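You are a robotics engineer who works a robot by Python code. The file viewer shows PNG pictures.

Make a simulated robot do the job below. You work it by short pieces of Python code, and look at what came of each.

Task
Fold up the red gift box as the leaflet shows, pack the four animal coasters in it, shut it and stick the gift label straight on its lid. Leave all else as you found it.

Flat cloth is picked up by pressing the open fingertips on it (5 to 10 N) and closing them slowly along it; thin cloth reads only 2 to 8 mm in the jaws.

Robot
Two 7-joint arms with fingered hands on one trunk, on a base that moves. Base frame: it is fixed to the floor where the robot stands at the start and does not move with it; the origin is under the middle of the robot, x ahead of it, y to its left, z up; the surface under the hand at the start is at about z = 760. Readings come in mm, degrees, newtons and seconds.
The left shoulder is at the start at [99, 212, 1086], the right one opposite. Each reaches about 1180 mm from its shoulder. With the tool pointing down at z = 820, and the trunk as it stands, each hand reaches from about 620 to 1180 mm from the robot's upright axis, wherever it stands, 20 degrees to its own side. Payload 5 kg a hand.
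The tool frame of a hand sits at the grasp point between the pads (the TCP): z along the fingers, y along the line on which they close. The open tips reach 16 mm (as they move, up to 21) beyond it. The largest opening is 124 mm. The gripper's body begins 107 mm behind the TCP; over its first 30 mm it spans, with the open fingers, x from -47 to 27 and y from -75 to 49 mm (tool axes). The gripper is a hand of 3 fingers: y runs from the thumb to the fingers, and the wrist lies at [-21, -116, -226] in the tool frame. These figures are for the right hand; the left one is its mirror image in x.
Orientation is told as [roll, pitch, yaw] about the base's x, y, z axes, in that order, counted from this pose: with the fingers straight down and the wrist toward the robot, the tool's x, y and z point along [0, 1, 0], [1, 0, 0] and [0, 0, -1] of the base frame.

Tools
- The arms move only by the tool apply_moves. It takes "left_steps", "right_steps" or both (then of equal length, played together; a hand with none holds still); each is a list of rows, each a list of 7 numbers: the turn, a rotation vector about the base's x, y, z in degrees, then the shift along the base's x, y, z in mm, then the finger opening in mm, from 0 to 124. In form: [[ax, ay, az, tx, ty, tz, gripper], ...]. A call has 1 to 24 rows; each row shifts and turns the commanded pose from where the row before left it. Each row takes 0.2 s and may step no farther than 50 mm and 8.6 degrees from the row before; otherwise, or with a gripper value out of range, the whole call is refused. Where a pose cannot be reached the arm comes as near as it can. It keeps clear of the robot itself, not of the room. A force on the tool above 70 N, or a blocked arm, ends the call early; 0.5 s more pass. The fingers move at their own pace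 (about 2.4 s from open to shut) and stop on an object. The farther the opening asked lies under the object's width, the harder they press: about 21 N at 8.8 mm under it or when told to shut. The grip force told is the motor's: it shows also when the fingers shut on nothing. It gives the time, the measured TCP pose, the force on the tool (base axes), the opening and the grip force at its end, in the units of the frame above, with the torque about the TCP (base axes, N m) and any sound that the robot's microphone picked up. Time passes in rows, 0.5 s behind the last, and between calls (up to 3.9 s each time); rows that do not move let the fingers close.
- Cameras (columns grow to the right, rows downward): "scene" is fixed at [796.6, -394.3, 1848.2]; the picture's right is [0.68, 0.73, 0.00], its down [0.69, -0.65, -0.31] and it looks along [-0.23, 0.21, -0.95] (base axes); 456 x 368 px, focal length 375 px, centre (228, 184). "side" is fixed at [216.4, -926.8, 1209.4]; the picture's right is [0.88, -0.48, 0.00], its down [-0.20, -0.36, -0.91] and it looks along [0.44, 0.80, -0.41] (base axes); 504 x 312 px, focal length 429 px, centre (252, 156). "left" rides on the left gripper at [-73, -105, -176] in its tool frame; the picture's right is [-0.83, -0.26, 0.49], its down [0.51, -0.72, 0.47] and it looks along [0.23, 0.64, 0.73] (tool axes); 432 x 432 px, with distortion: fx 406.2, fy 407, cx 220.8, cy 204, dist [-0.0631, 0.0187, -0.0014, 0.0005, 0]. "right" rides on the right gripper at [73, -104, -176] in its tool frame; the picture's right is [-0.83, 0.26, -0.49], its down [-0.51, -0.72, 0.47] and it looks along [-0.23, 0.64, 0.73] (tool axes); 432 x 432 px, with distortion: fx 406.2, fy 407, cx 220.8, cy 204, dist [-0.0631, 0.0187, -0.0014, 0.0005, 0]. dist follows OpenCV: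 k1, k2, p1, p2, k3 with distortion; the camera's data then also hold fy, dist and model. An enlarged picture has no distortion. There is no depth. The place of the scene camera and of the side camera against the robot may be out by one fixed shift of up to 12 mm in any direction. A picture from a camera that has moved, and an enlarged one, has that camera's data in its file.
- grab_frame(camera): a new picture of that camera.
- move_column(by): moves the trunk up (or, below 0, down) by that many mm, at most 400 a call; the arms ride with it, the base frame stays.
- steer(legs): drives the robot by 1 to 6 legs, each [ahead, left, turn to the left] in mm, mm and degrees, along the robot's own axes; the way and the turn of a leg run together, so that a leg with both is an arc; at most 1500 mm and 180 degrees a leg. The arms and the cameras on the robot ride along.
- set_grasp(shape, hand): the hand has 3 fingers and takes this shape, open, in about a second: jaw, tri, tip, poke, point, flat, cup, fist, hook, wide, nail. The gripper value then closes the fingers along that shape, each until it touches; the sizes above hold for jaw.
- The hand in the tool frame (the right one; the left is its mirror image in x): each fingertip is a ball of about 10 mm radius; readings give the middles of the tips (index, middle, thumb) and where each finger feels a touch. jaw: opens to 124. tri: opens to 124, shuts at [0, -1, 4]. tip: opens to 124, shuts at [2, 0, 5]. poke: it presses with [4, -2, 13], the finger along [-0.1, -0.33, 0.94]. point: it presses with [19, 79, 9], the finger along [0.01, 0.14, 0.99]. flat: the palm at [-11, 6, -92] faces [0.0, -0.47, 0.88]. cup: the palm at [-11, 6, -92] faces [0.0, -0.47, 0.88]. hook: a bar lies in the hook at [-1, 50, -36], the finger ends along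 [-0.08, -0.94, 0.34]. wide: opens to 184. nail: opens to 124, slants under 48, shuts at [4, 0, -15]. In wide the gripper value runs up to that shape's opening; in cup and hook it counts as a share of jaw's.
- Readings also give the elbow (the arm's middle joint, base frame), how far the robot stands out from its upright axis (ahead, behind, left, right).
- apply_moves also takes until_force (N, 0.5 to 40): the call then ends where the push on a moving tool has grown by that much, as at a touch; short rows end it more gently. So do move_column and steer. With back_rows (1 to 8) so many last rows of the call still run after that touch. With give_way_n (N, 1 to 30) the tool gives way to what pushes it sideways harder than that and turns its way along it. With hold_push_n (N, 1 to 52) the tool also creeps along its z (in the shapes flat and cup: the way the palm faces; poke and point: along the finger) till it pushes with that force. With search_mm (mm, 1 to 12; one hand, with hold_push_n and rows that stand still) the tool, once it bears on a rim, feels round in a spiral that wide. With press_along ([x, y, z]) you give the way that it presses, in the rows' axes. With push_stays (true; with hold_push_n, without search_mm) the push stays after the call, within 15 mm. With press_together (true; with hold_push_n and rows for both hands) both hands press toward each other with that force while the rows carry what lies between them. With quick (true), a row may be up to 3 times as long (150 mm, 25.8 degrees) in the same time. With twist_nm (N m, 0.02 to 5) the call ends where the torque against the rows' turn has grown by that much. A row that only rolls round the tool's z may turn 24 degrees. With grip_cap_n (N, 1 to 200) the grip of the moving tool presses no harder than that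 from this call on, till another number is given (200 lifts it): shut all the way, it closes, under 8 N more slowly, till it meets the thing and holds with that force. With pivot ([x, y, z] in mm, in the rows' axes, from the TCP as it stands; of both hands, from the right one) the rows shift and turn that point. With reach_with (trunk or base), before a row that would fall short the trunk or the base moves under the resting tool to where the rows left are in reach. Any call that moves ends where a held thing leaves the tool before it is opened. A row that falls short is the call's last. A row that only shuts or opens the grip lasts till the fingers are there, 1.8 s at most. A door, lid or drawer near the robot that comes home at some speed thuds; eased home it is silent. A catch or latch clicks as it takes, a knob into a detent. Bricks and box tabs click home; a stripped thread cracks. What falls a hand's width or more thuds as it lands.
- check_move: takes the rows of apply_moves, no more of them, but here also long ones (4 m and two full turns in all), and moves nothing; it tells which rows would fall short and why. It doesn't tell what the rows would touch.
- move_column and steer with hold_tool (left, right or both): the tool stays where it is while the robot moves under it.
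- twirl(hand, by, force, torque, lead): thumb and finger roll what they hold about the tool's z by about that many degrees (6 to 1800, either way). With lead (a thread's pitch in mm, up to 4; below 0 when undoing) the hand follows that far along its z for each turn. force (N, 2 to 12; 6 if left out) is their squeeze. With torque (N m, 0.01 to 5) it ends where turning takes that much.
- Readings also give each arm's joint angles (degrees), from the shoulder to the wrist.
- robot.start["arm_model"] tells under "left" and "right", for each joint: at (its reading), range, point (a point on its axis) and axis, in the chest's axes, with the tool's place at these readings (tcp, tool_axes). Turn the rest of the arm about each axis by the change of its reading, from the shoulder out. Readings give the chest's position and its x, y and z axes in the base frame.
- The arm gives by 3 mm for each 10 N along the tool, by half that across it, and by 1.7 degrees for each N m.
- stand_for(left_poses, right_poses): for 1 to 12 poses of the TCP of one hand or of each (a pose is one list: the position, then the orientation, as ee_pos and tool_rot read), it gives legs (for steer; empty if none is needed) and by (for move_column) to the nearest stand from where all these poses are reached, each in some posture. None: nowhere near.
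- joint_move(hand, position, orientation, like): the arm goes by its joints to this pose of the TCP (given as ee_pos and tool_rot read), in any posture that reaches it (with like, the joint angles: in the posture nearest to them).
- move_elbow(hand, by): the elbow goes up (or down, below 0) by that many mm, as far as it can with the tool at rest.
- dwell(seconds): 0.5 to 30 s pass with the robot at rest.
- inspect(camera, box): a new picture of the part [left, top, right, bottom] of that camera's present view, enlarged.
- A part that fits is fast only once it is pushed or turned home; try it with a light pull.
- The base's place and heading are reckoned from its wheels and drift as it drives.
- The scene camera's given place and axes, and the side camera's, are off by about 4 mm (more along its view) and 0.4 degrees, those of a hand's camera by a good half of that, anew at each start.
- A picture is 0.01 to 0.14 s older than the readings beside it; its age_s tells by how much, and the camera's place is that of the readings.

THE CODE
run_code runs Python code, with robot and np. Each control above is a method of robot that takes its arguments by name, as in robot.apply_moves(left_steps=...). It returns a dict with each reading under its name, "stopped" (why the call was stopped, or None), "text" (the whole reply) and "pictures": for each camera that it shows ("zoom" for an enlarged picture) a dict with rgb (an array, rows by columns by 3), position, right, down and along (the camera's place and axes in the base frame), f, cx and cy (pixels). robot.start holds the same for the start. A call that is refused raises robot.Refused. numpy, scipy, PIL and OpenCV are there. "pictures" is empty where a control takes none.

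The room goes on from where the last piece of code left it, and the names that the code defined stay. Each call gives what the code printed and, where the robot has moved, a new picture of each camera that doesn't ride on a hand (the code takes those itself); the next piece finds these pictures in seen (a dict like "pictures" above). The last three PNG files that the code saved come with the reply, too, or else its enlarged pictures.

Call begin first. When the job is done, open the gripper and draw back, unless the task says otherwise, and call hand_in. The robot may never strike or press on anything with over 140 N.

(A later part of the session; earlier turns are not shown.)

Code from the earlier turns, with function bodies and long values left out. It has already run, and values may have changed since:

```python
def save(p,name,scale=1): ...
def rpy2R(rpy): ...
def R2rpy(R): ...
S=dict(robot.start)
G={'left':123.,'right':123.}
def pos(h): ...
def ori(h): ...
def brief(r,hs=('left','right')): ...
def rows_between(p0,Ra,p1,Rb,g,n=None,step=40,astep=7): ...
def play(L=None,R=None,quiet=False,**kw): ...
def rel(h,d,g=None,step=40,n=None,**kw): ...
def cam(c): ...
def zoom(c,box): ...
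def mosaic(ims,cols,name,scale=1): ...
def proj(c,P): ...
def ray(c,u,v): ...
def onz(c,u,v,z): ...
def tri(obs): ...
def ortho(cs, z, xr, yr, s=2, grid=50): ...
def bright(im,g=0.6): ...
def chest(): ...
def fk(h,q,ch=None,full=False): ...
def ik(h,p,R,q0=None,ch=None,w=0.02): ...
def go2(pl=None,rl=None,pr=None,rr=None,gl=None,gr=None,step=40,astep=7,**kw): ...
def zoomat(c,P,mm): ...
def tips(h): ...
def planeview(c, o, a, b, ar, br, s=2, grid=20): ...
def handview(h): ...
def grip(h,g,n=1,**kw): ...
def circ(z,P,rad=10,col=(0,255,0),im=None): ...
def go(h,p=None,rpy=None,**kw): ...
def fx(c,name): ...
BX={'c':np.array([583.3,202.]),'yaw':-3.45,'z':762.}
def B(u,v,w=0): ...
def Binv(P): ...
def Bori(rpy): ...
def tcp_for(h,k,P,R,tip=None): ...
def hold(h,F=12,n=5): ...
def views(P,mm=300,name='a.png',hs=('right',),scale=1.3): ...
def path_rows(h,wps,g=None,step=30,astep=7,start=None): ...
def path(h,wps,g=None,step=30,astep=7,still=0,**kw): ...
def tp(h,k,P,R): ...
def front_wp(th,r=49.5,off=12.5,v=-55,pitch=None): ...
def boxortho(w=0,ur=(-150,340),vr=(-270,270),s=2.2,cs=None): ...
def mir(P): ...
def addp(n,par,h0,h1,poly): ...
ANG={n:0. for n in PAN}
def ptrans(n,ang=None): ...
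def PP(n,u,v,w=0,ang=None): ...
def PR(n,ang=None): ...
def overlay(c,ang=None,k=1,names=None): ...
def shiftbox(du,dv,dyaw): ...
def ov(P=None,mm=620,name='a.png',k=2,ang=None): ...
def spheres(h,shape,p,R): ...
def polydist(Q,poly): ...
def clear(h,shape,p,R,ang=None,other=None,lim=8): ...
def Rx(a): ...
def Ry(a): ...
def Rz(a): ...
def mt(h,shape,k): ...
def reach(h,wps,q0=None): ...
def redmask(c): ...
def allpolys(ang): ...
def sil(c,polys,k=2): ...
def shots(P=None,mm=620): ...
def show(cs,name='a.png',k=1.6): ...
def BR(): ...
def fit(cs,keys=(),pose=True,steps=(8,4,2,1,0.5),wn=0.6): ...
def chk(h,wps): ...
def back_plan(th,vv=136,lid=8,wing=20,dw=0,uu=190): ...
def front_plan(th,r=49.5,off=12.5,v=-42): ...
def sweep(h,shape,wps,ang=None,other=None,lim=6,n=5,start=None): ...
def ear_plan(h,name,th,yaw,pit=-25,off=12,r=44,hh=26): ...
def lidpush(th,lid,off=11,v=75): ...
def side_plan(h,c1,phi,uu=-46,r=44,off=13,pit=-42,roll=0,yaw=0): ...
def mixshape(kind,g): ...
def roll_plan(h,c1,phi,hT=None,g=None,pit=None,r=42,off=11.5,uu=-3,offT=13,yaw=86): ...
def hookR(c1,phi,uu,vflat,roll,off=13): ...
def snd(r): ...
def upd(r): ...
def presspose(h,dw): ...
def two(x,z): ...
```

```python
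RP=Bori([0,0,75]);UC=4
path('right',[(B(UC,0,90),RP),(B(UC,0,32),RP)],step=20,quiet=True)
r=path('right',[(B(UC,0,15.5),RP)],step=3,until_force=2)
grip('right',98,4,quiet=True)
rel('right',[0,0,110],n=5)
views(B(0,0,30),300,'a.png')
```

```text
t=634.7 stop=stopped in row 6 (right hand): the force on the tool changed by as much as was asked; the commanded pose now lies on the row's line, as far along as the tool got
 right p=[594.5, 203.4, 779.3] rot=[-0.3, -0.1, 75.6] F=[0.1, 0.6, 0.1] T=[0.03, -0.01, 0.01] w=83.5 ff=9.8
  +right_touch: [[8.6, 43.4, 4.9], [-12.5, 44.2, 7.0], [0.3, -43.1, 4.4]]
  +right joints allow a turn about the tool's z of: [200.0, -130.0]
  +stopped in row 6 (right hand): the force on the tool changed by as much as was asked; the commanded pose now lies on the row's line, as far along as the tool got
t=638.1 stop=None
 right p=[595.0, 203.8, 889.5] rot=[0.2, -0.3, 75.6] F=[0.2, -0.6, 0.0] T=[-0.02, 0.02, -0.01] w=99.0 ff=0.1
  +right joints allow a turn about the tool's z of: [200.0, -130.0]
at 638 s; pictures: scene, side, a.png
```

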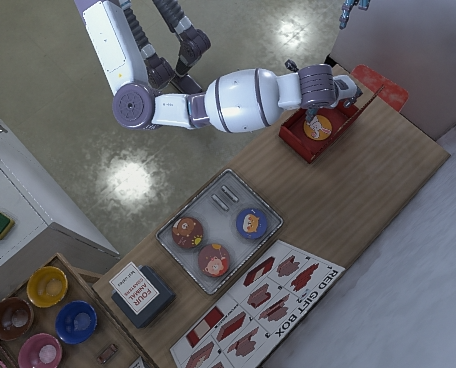

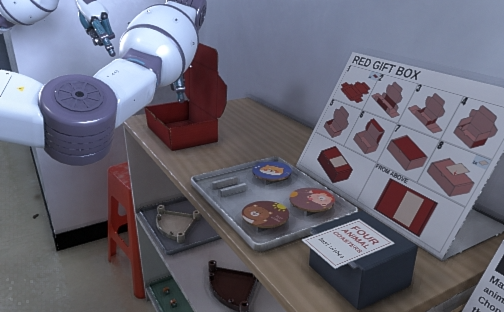

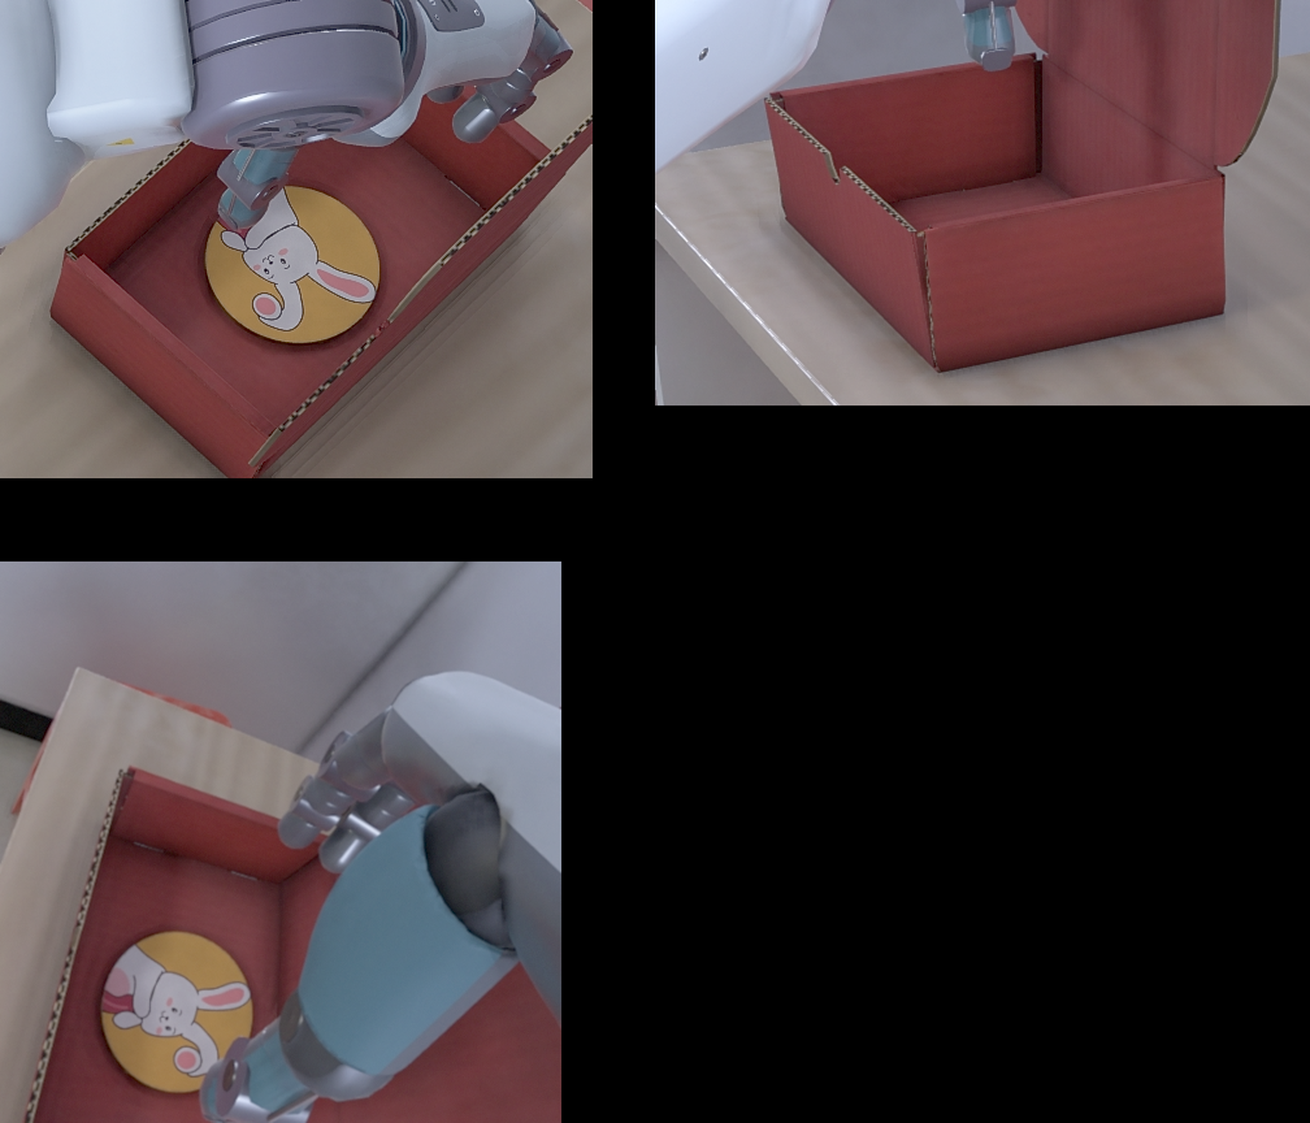

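```python
R90=rpy2R([0,0,90])
def pick(xy,via):
    x,y=xy
    path('right',[(v,rpy2R([0,0,85]),106) for v in via]+[([x,y,850],R90,106),([x,y,806],R90,106)],step=40,still=2,quiet=True)
    r=path('right',[([x,y,786.7],R90,106)],step=4,until_force=3,quiet=True); print('down',pos('right'),r['stopped'])
    if r['stopped']: return False
    grip('right',70,5,grip_cap_n=10,quiet=True)
    r=rel('right',[0,0,24],n=4,quiet=True); print('held',r['right_gripper_width'],r.get('right_touch'),r['stopped'])
    return (not r['stopped']) and 80<r['right_gripper_width']<90 and len(r.get('right_touch',[]))==3
def place(w):
    p=pos('right')
    r=path('right',[([p[0]-15,p[1]+15,885],rpy2R([0,0,85])),([580,-20,885],RP),(B(UC-4,0,122),RP),(B(UC,0,90),RP),(B(UC,0,w+15),RP)],step=30,quiet=True)
    print('over',r['right_gripper_width'],r['stopped'])
    if r['stopped']: return
    r=path('right',[(B(UC,0,w),RP)],step=3,until_force=2,quiet=True); print('low',Binv(pos('right')).round(1),r['stopped'])
    grip('right',98,4,quiet=True)
    rel('right',[-3,0,110],n=5,quiet=True)
ok=pick((669.5,-176),[[585,0,890]]); print(ok)
views([670,-176,800],220,'a.png')
```

```text
down [ 668.4 -174.4  787.9] None
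held 80.7 [[7.0, 41.8, 5.4], [-13.7, 41.9, 4.3], [-0.7, -43.9, 3.5]] None
True
at 646 s; pictures: scene, side, a.png
```

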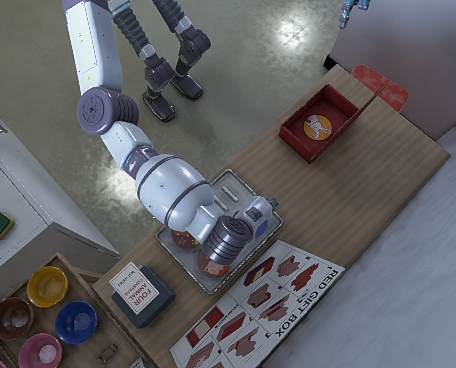

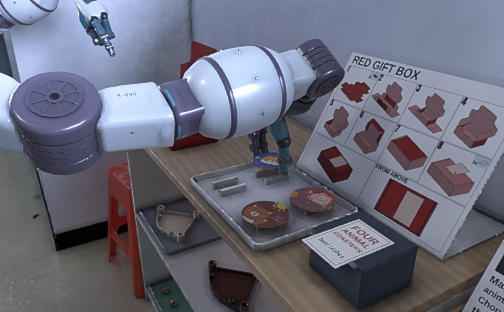

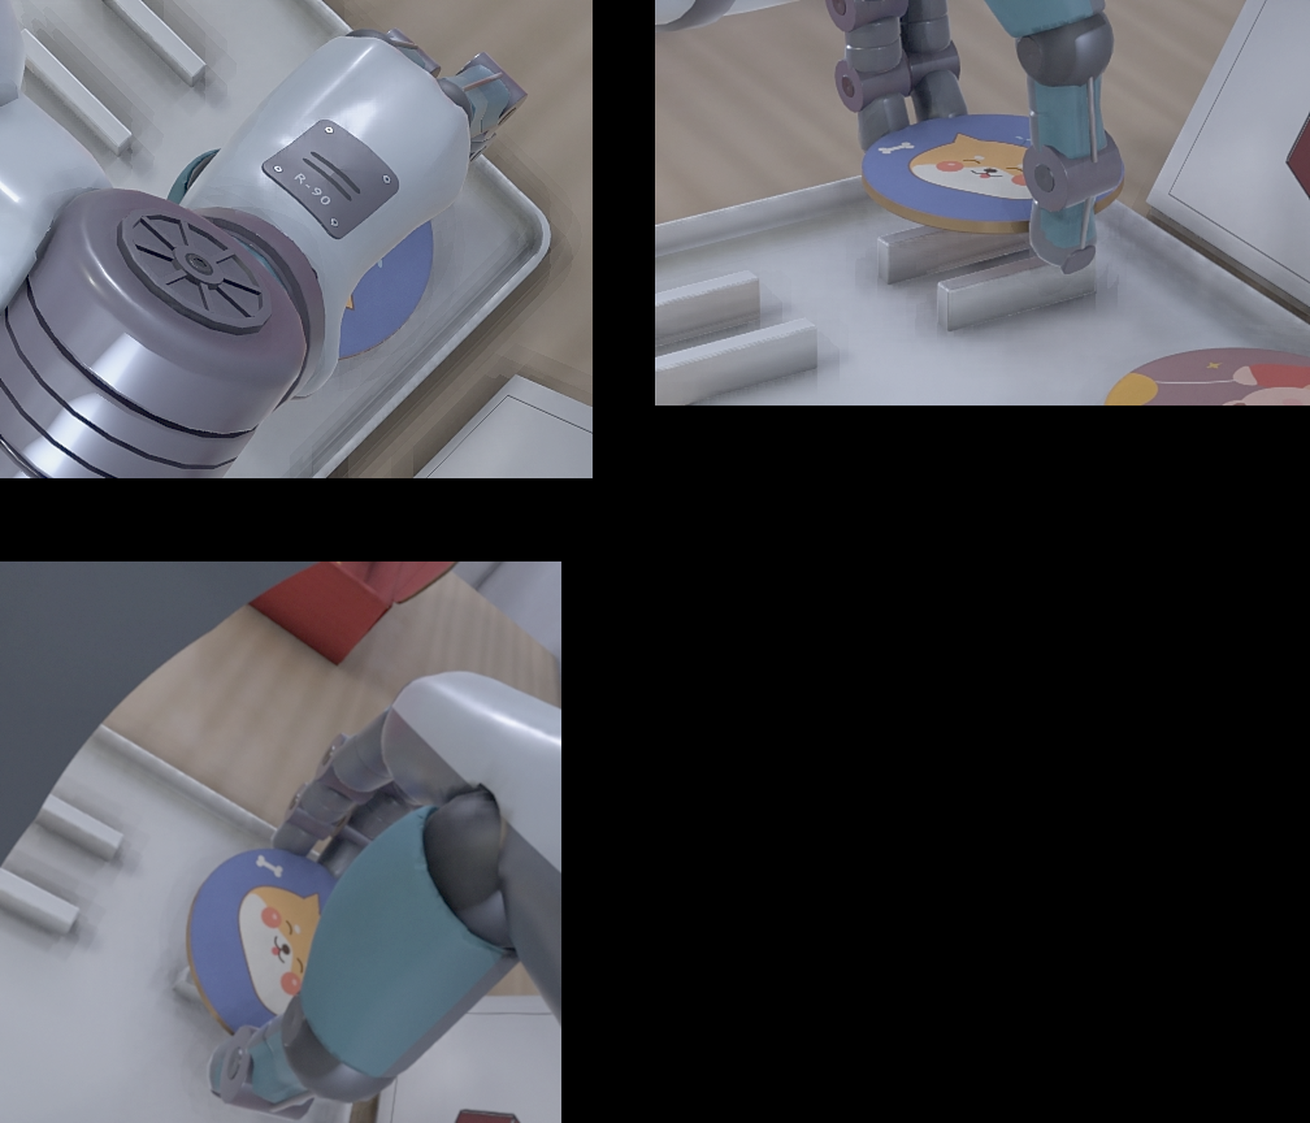

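```python
place(17.5)
v1=bright(cam('right'))
ok=pick((565.5,-326),[[585,0,890],[570,-250,880]]); print(ok)
mosaic([v1,bright(zoomat('scene',B(0,0,20),260)),bright(zoomat('side',[565,-325,800],220)),bright(cam('right'))],2,'a.png',1.3)
```

```text
over 80.6 None
low [ 2.6 -0.8 18. ] None
!! off [0.  0.8 5.7] stopped in row 5 (right hand): the force on the tool changed by as much as was asked; the commanded pose now lies on the row's line, as far along as the tool got [95.9, 51.3, -47.3, 57.1, 101.7, -95.5, -88.0]
down [ 565.5 -325.2  792.4] stopped in row 5 (right hand): the force on the tool changed by as much as was asked; the commanded pose now lies on the row's line, as far along as the tool got
False
at 661 s; pictures: scene, side, a.png
```

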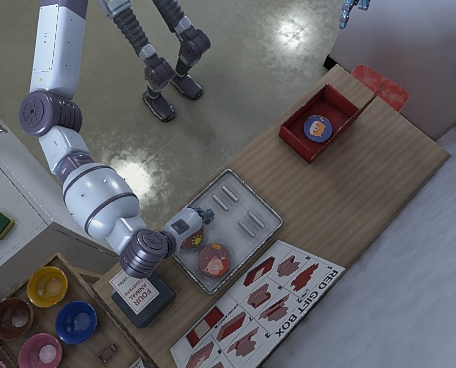

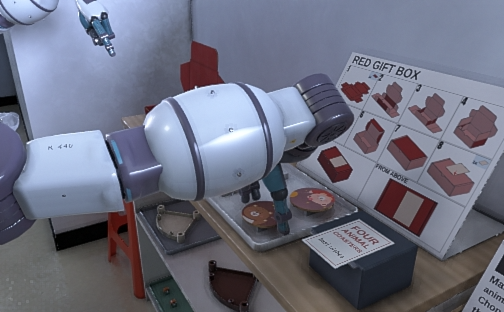

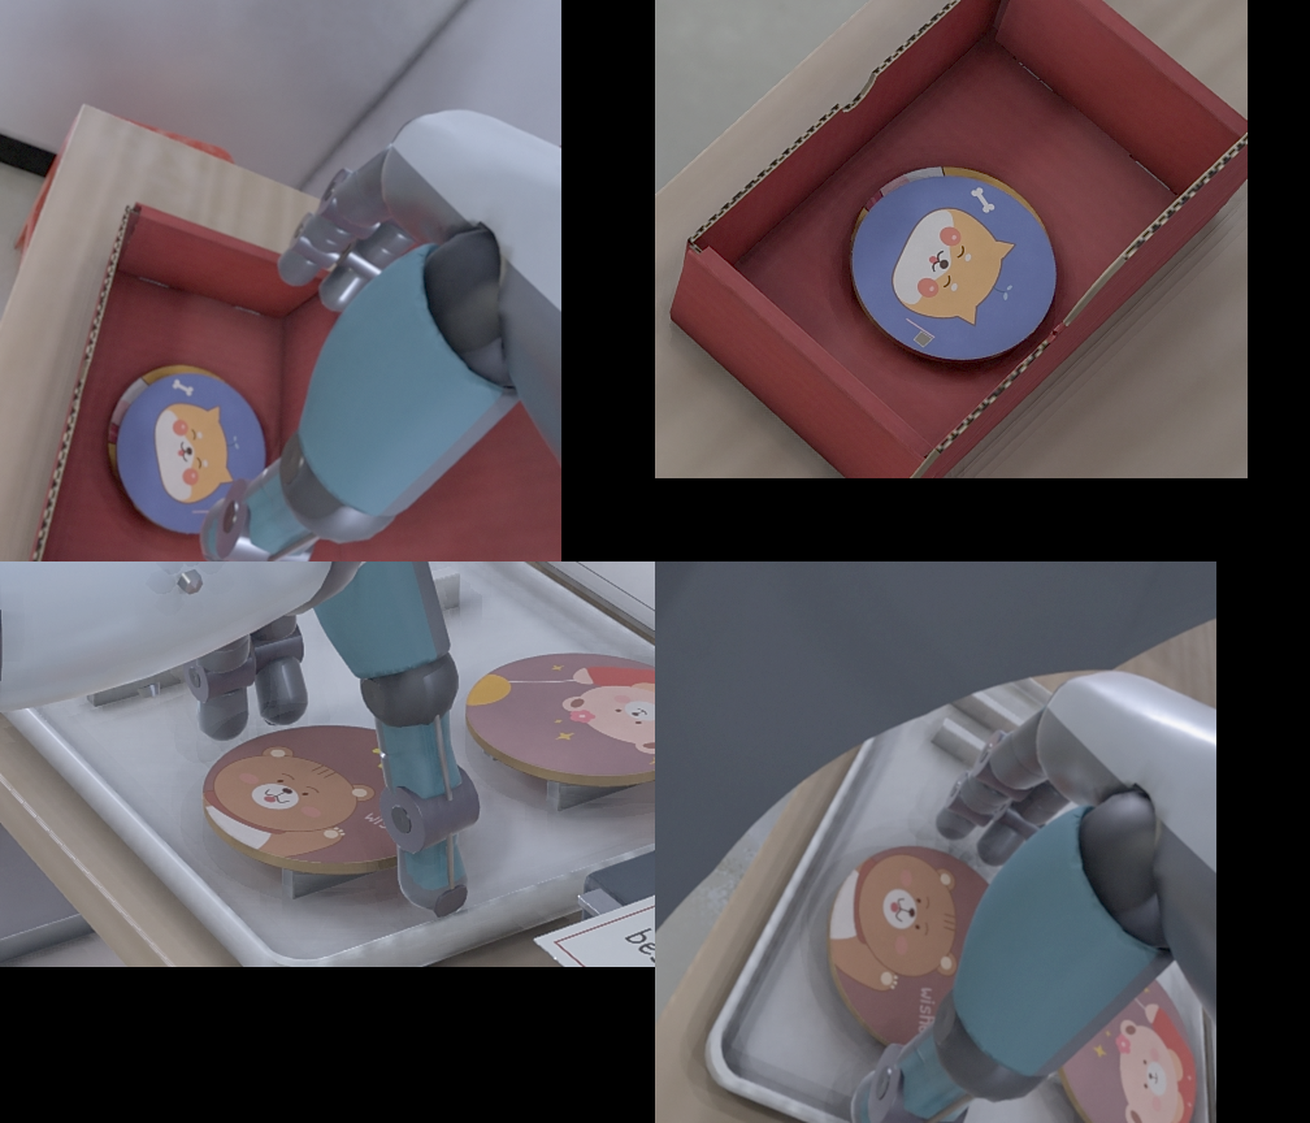

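```python
def pick2(xy,g=98):
    x,y=xy
    path('right',[([x,y,803],R90,g)],step=30,still=3,quiet=True)
    r=path('right',[([x,y,786.7],R90,g)],step=3,until_force=3,quiet=True); print('down',pos('right'),r['stopped'],tips('right').round(0))
    if r['stopped']: return False
    grip('right',70,5,grip_cap_n=10,quiet=True)
    r=rel('right',[0,0,24],n=4,quiet=True); print('held',r['right_gripper_width'],r.get('right_touch'),r['stopped'])
    return (not r['stopped']) and 78<r['right_gripper_width']<90 and len(r.get('right_touch',[]))==3
print(S['right_force'],S.get('right_touch'))
ok=pick2((565,-323.5)); print(ok)
views([565,-325,800],220,'a.png')
```

```text
[0.0, 0.0, 0.3] [[6.0, 43.4, 6.7], [-15.5, 43.4, 5.1], [-0.4, -43.5, 4.5]]
down [ 563.8 -325.9  786.7] None [[ 555. -269.  781.]
 [ 580. -267.  782.]
 [ 564. -385.  783.]]
held 82.8 [[6.9, 41.9, 5.1], [-13.0, 41.8, 5.5], [-0.7, -44.1, 3.7]] None
True
at 667 s; pictures: scene, side, a.png
```

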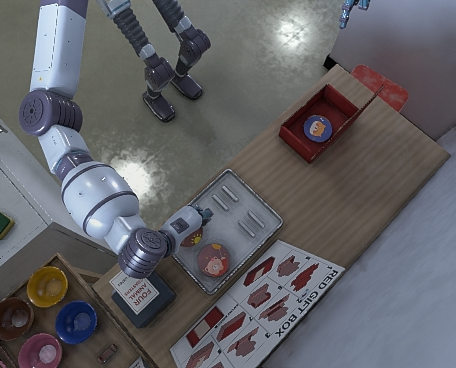

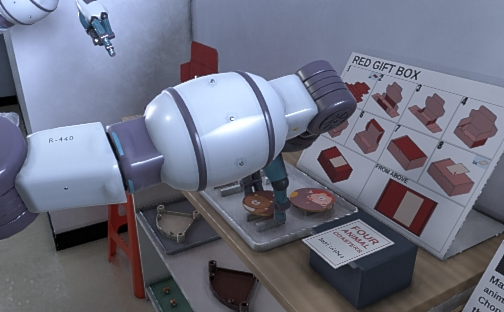

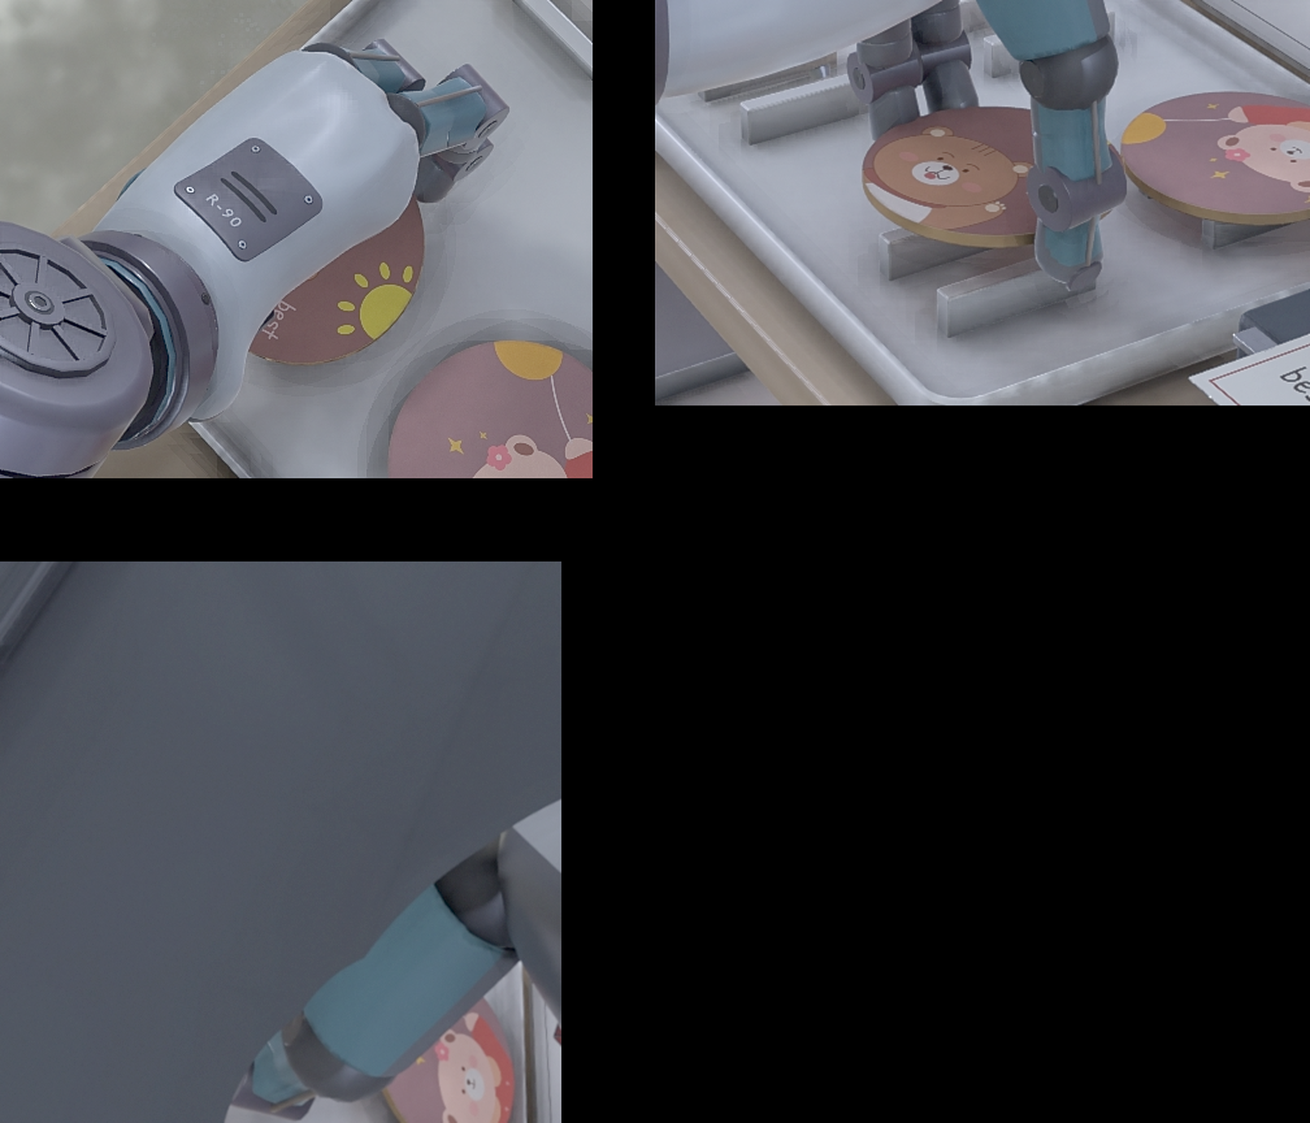

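```python
def place(w):
    p=pos('right')
    r=path('right',[([p[0]-10,p[1]+20,850],rpy2R([0,0,72])),([p[0]-15,p[1]+70,885],rpy2R([0,0,70])),([580,-20,885],RP),(B(UC-4,0,122),RP),(B(UC,0,90),RP),(B(UC,0,w+15),RP)],step=30,quiet=True)
    print('over',r['right_gripper_width'],r['stopped'])
    if r['stopped']: return
    r=path('right',[(B(UC,0,w),RP)],step=3,until_force=2,quiet=True); print('low',Binv(pos('right')).round(1),r['stopped'])
    grip('right',98,4,quiet=True)
    rel('right',[-3,0,110],n=5,quiet=True)
place(20)
v1=bright(cam('right'))
R90=rpy2R([0,0,72])
path('right',[([585,0,890],R90,100),([640,-260,880],R90,100),([672,-323,830],R90,100)],step=40,quiet=True)
v2=cam('right')
mosaic([v1,bright(zoomat('scene',B(0,0,20),260)),ortho(v2,786,(600,750),(-400,-250),2.8,20),bright(v2)],2,'a.png',1.3)
```

```text
over 80.6 None
low [ 5.2  1.6 21.3] None
at 681 s; pictures: scene, side, a.png
```

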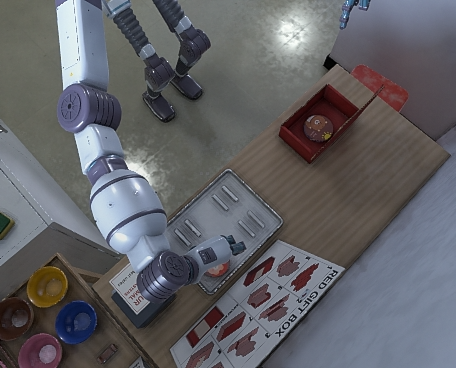

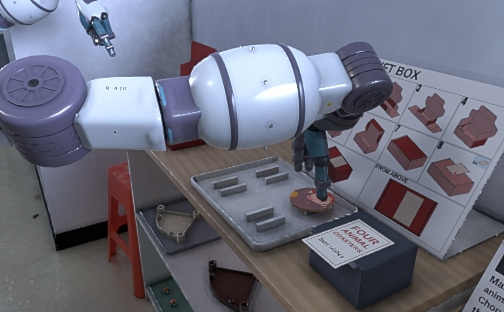

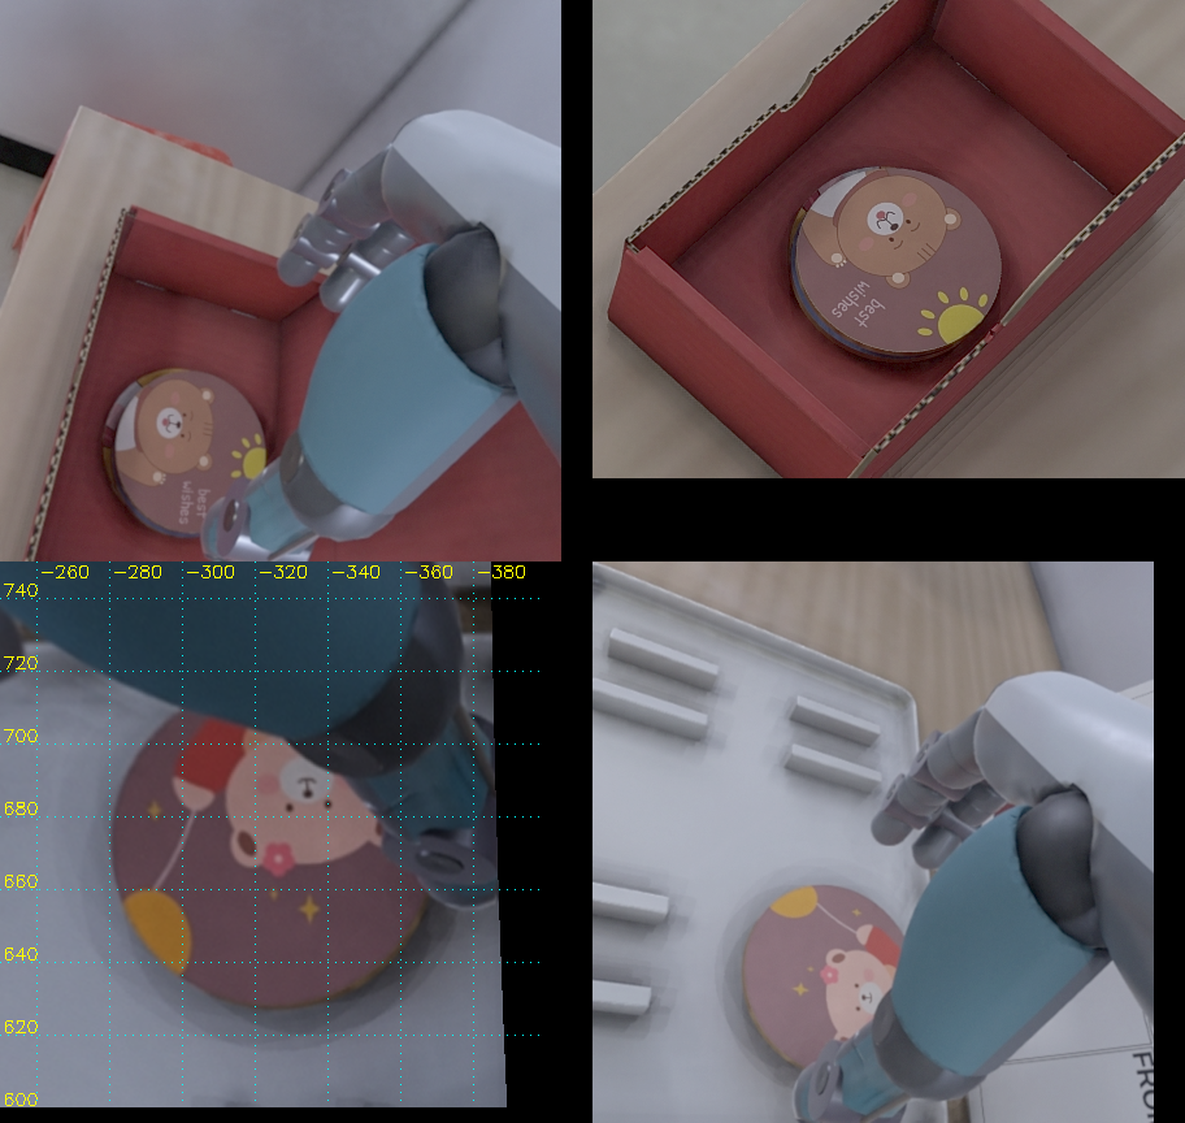

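```python
ok=pick2((671.5,-323.5)); print(ok)
if ok:
    place(25)
    v1=bright(cam('right'))
    path('right',[([540,-30,930],rpy2R([0,0,60]))],quiet=True)
    mosaic([v1,bright(zoomat('scene',B(0,0,20),260))],2,'a.png',1.5)
```

```text
down [ 671.4 -326.2  788.6] None [[ 680. -268.  783.]
 [ 704. -274.  783.]
 [ 653. -382.  784.]]
held 80.3 [[7.2, 42.1, 5.1], [-12.9, 43.2, 5.0], [0.3, -43.4, 4.5]] None
True
over 80.2 None
low [ 4.7  0.2 24.4] None
at 700 s; pictures: scene, side, a.png
```

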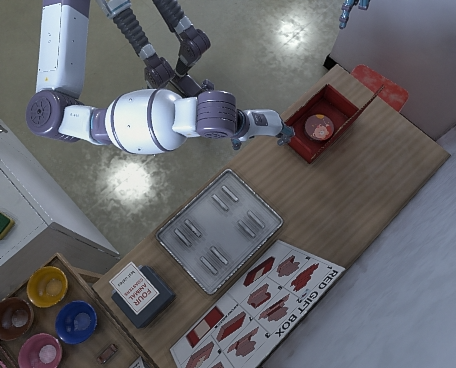

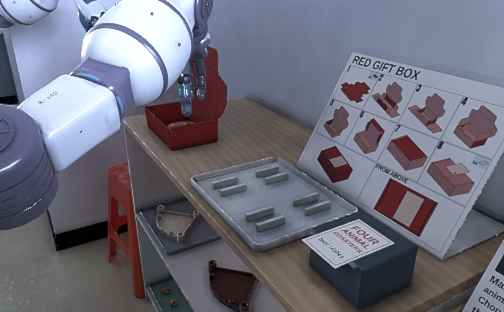

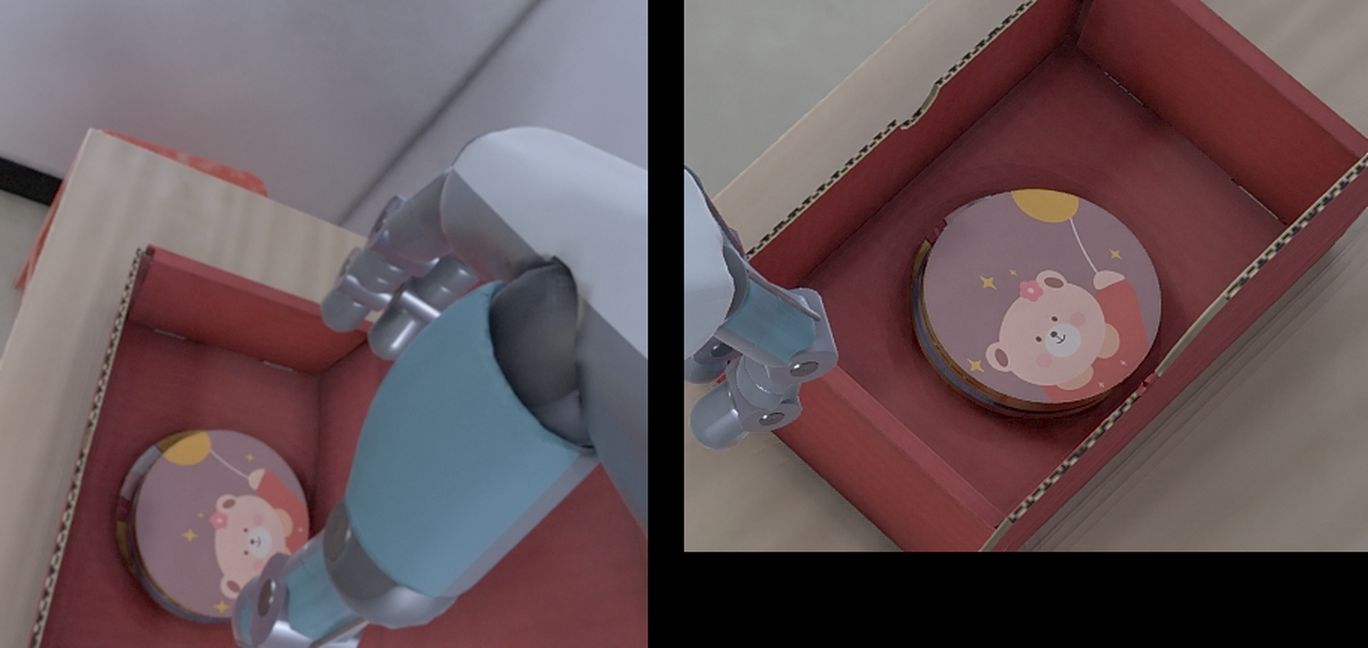

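```python
cs=shots(B(0,0,110),520); print(PP('lid',200,0,0).round(1),PP('tuck',315,0,0).round(1))
def holdpose(h,u=6,v=0,w=20,pitch=6):
    s=1 if h=='left' else -1
    R=Bori([0,pitch,-s*10]); return tcp_for(h,0,B(u,v,w+9.5),R,tip=mt(h,'poke',0)),R
for pit in (0,6,10):
    p,R=holdpose('left',pitch=pit); print(pit,R[:,2].round(2),p.round(),clear('left','poke',p,R,lim=25),reach('left',[(p,R)])[0])
def wingtip(s,phi,d=42,hh=70,lid=None,off=10.6):
    a=dict(ANG);n='wingL' if s>0 else 'wingR';a[n]=phi
    if lid is not None:a['lid']=lid
    return PP(n,129.5+hh,s*(97+d),-1.3-off,a),a
for s,h in ((-1,'right'),(1,'left')):
    R=Bori([0,0,-s*75])
    for phi,lid in ((0,0),(30,6),(60,6),(90,2),(118,-5)):
        P,a=wingtip(s,phi,lid=lid);p=tcp_for(h,0,P,R,tip=mt(h,'point',0))
        o='left' if h=='right' else 'right'
        print(h,phi,Binv(P).round(),clear(h,'point',p,R,a,other=(o,'poke')+holdpose(o),lim=14),reach(h,[(p,R)])[0])
show(cs,'a.png')
```

```text
[666.1 202.3 894.9] [ 674.1  202.4 1009.6]
0 [ 0.  0. -1.] [597. 206. 796.] md0/lid:10 md0/back:10 md1/lid:11 md1/back:11 palm/lid:13 ix0/lid:20 ix2/base:20 ix2/table:23 ['e0 m42 el[248, 618, 997]']
6 [-0.1   0.02 -0.99] [597. 206. 797.] md0/lid:2 palm/lid:3 md0/back:6 md1/back:7 md1/lid:8 ix0/lid:10 ix2/base:20 ix2/table:23 ['e0 m41 el[260, 607, 1018]']
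10 [-0.17  0.03 -0.98] [597. 206. 797.] md0/lid:-4 palm/lid:-3 md0/back:3 ix0/lid:4 md1/back:5 md1/lid:7 ix2/base:20 ix2/table:23 ['e0 m40 el[267, 598, 1029]']
right 0 [  88. -139.  130.] ix1/wingR:-4 ix2/wingR:-2 ix0/wingR:4 ['e0 m36 el[259, -278, 1041]']
right 30 [  58. -139.  131.] ix2/wingR:0 ix1/wingR:2 ix0/wingR:10 ['e0 m37 el[240, -305, 1036]']
right 60 [  39. -127.  131.] ix2/wingR:0 ix1/wingR:3 ix0/wingR:13 ['e0 m39 el[232, -316, 1032]']
right 90 [  33. -108.  133.] ix2/wingR:0 ix1/wingR:3 ix0/wingR:14 ['e0 m39 el[235, -312, 1032]']
right 118 [ 42. -87. 137.] ix2/wingR:0 ix1/wingR:5 ['e0 m39 el[246, -296, 1034]']
left 0 [ 88. 139. 130.] ix1/wingL:-4 ix2/wingL:-2 ix0/wingL:4 ['e0 m35 el[241, 648, 1044]']
left 30 [ 58. 139. 131.] ix2/wingL:0 ix1/wingL:2 ix0/wingL:10 ['e0 m36 el[220, 675, 1039]']
left 60 [ 39. 127. 131.] ix2/wingL:0 ix1/wingL:3 ix0/wingL:13 ['e0 m37 el[210, 687, 1035]']
left 90 [ 33. 108. 133.] ix2/wingL:0 ix1/wingL:3 ix0/wingL:14 ['e0 m38 el[212, 684, 1035]']
left 118 [ 42.  87. 137.] ix2/wingL:0 ix1/wingL:5 ['e0 m38 el[224, 669, 1037]']
at 700 s; pictures: a.png
```

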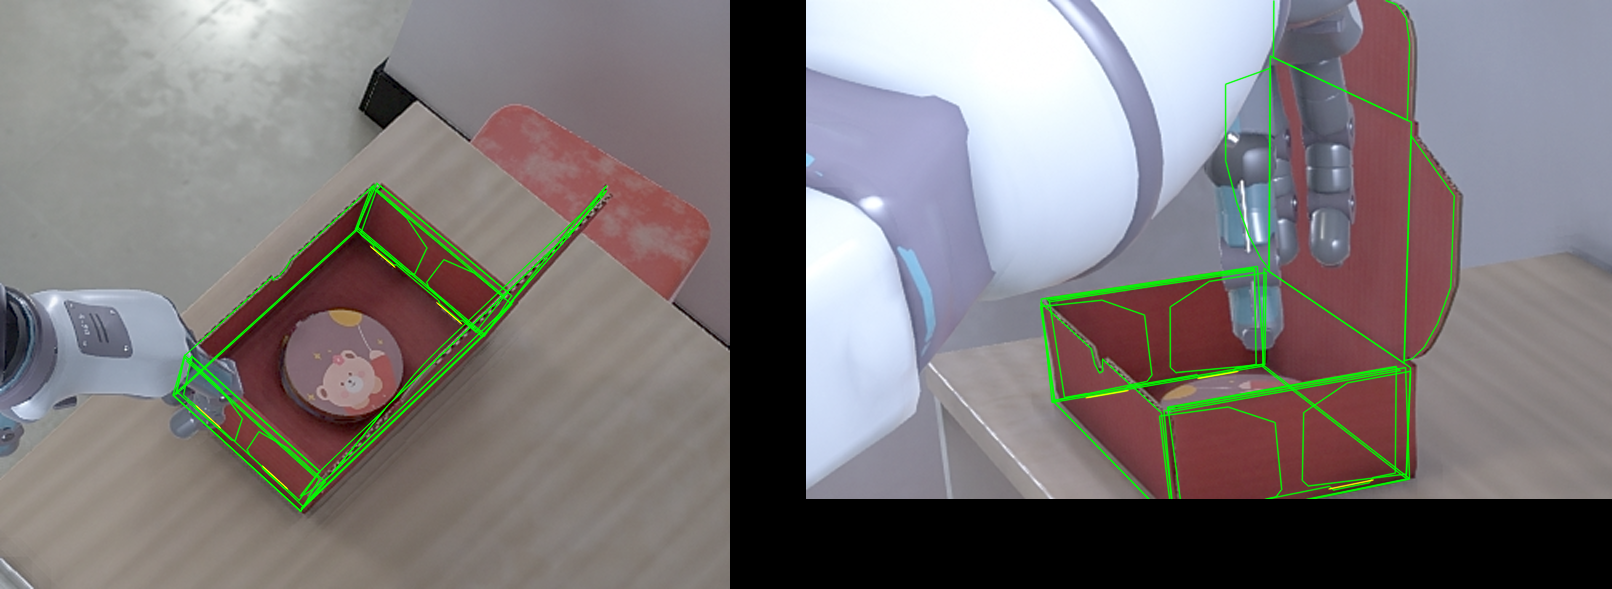

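```python
r=upd(robot.set_grasp(shape='poke',hand='left'));G['left']=0
r=upd(robot.set_grasp(shape='point',hand='right'));G['right']=0
RW={'right':Bori([0,0,75]),'left':Bori([0,0,-75])}
def wt(h,P): return (tcp_for(h,0,P,RW[h],tip=mt(h,'point',0)),RW[h])
# right finger goes round the wing's free edge
wps=[wt('right',B(30,-200,150)),wt('right',B(104,-195,135)),wt('right',B(104,-141,131))]
sweep('right','point',wps,lim=10)
path('right',wps,quiet=True)
p,R=holdpose('left',pitch=5)
wps=[(p+[-60,40,150],R),(p+[-20,0,70],R),(p+[-4,0,10],R)]
sweep('left','poke',wps,lim=6,other=('right','point',pos('right'),ori('right')))
path('left',wps,quiet=True)
r=path('left',[(p+[0,0,3],R),(p+[0,0,-5],R)],step=2,until_force=3)
print(Binv(tips('left')).round(1),Binv(tips('right')).round(1))
r=hold('left',20,6)
views(B(40,-40,100),380,'a.png')
```

```text
t=711.9 stop=stopped in row 8 (left hand): the force on the tool changed by as much as was asked; the commanded pose now lies on the row's line, as far along as the tool got
 left p=[595.5, 204.9, 798.4] rot=[0.2, 5.2, -9.1] F=[-0.3, 0.3, 0.8] T=[0.04, 0.01, 0.02] w=0.0 ff=0.1
  +left joints allow a turn about the tool's z of: [190.0, -140.0]
  +stopped in row 8 (left hand): the force on the tool changed by as much as was asked; the commanded pose now lies on the row's line, as far along as the tool got
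!! off [-1.5 -0.7  6.8] stopped in row 8 (left hand): the force on the tool changed by as much as was asked; the commanded pose now lies on the row's line, as far along as the tool got [94.7, 26.7, -58.2, 94.5, 40.9, -84.9, 44.2]
[[ 4.1 -0.9 30.8]
 [ 7.3 16.1 92.8]
 [ 3.  -4.2 85.7]] [[ 101.8 -142.3  131.7]
 [ 111.6 -234.7  201.1]
 [  87.7 -179.7  165.1]]
t=713.6 stop=None
 left p=[595.6, 205.0, 795.5] rot=[-0.2, 4.6, -9.1] F=[-2.3, 0.2, 21.4] T=[-0.17, 0.07, -0.04] w=0.0 ff=0.0
  +left_mean force: [1.37, 0.27, 14.42]
  +left_still pressing with: 20
  +left_touch: [[-9.0, 0.8, 13.2], None, None]
  +right_mean force: [-0.19, -0.05, 0.0]
  +left joints allow a turn about the tool's z of: [190.0, -140.0]
at 714 s; pictures: scene, side, a.png
```

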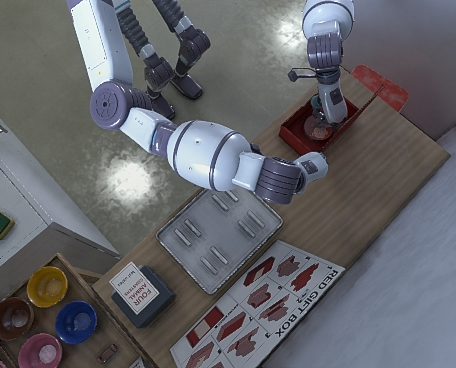

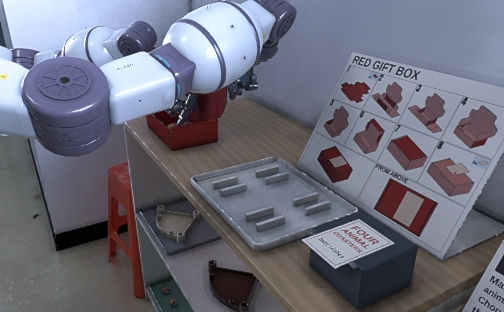

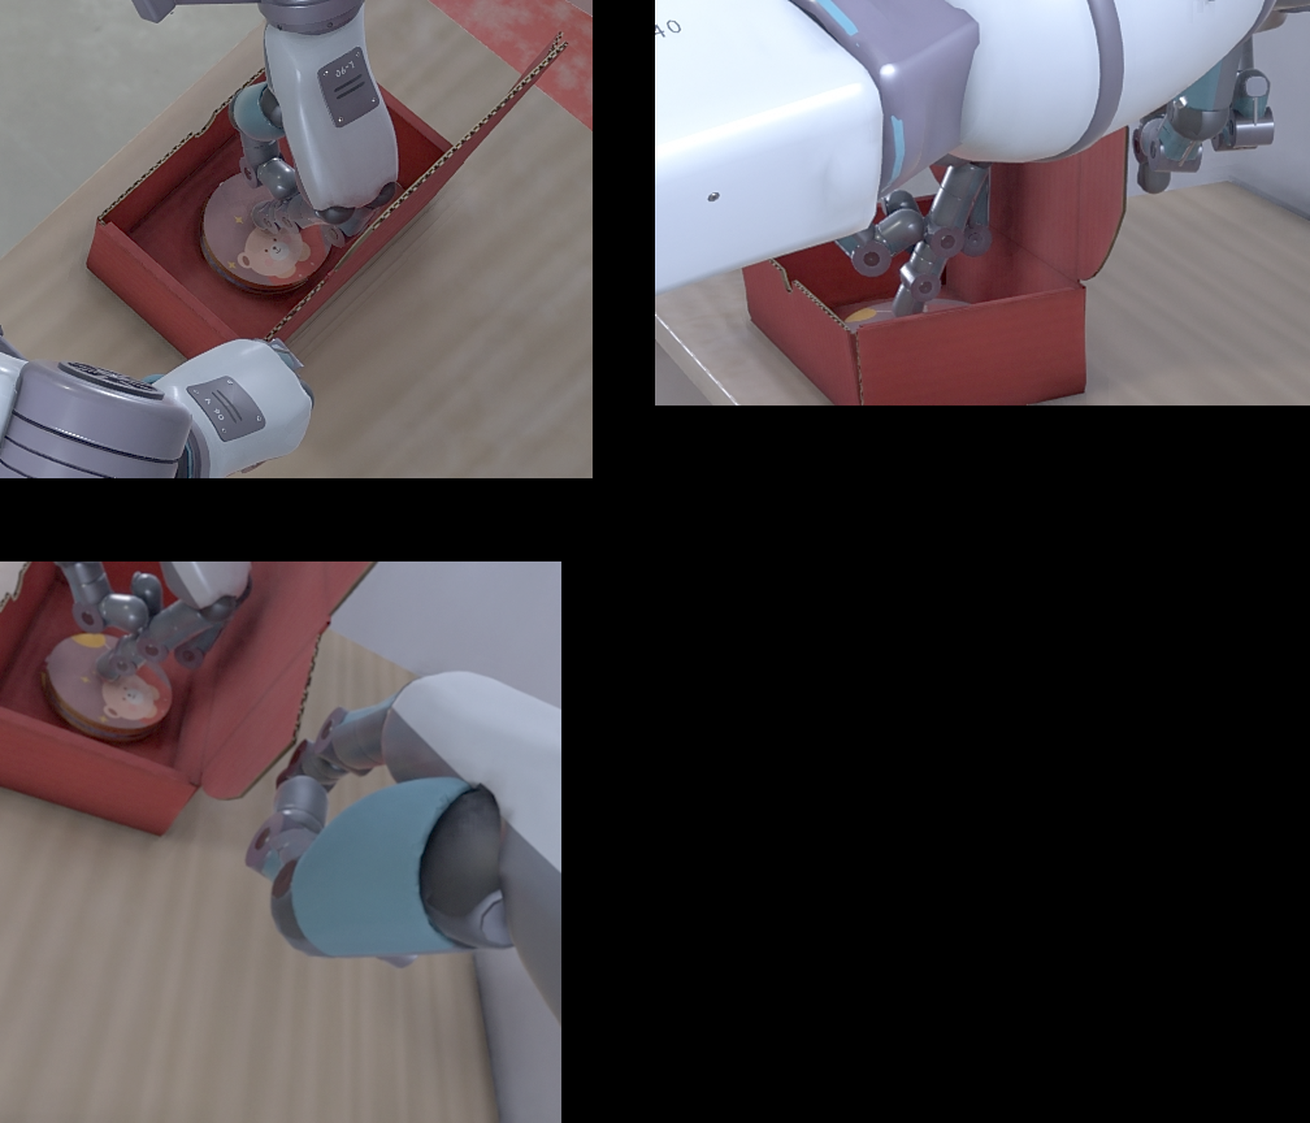

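```python
def warc(h,pl,d=40):
    s=1 if h=='left' else -1
    return [wt(h,wingtip(s,phi,d=d,lid=lid)[0]) for phi,lid in pl]
wps=[wt('right',B(100,-136,131))]+warc('right',[(0,0),(10,2),(20,4),(30,5),(45,5),(60,5)])
r=path('right',wps,step=6,still=2)
print(Binv(tips('right')[0]).round(1),S['left_force'])
views(B(40,-60,100),300,'a.png',hs=('right','left'))
```

```text
t=717.3 stop=None
 right p=[632.3, -6.5, 893.7] rot=[0.2, -0.4, 75.2] F=[2.9, -1.0, -0.3] T=[-0.06, -0.02, -0.22] w=118.9 ff=0.0
  +left_mean force: [-7.2, 0.36, 19.91]
  +left_still pressing with: 20
  +left_touch: [[-7.6, 7.4, 14.5], [15.8, 51.8, -98.8], None]
  +right_mean force: [2.67, -1.37, 0.05]
  +right_touch: [[25.8, 84.6, -2.5], None, None]
  +right joints allow a turn about the tool's z of: [220.0, -120.0]
[  41.3 -128.9  131. ] [-7.7, 0.5, 19.8]
at 717 s; pictures: scene, side, a.png
```

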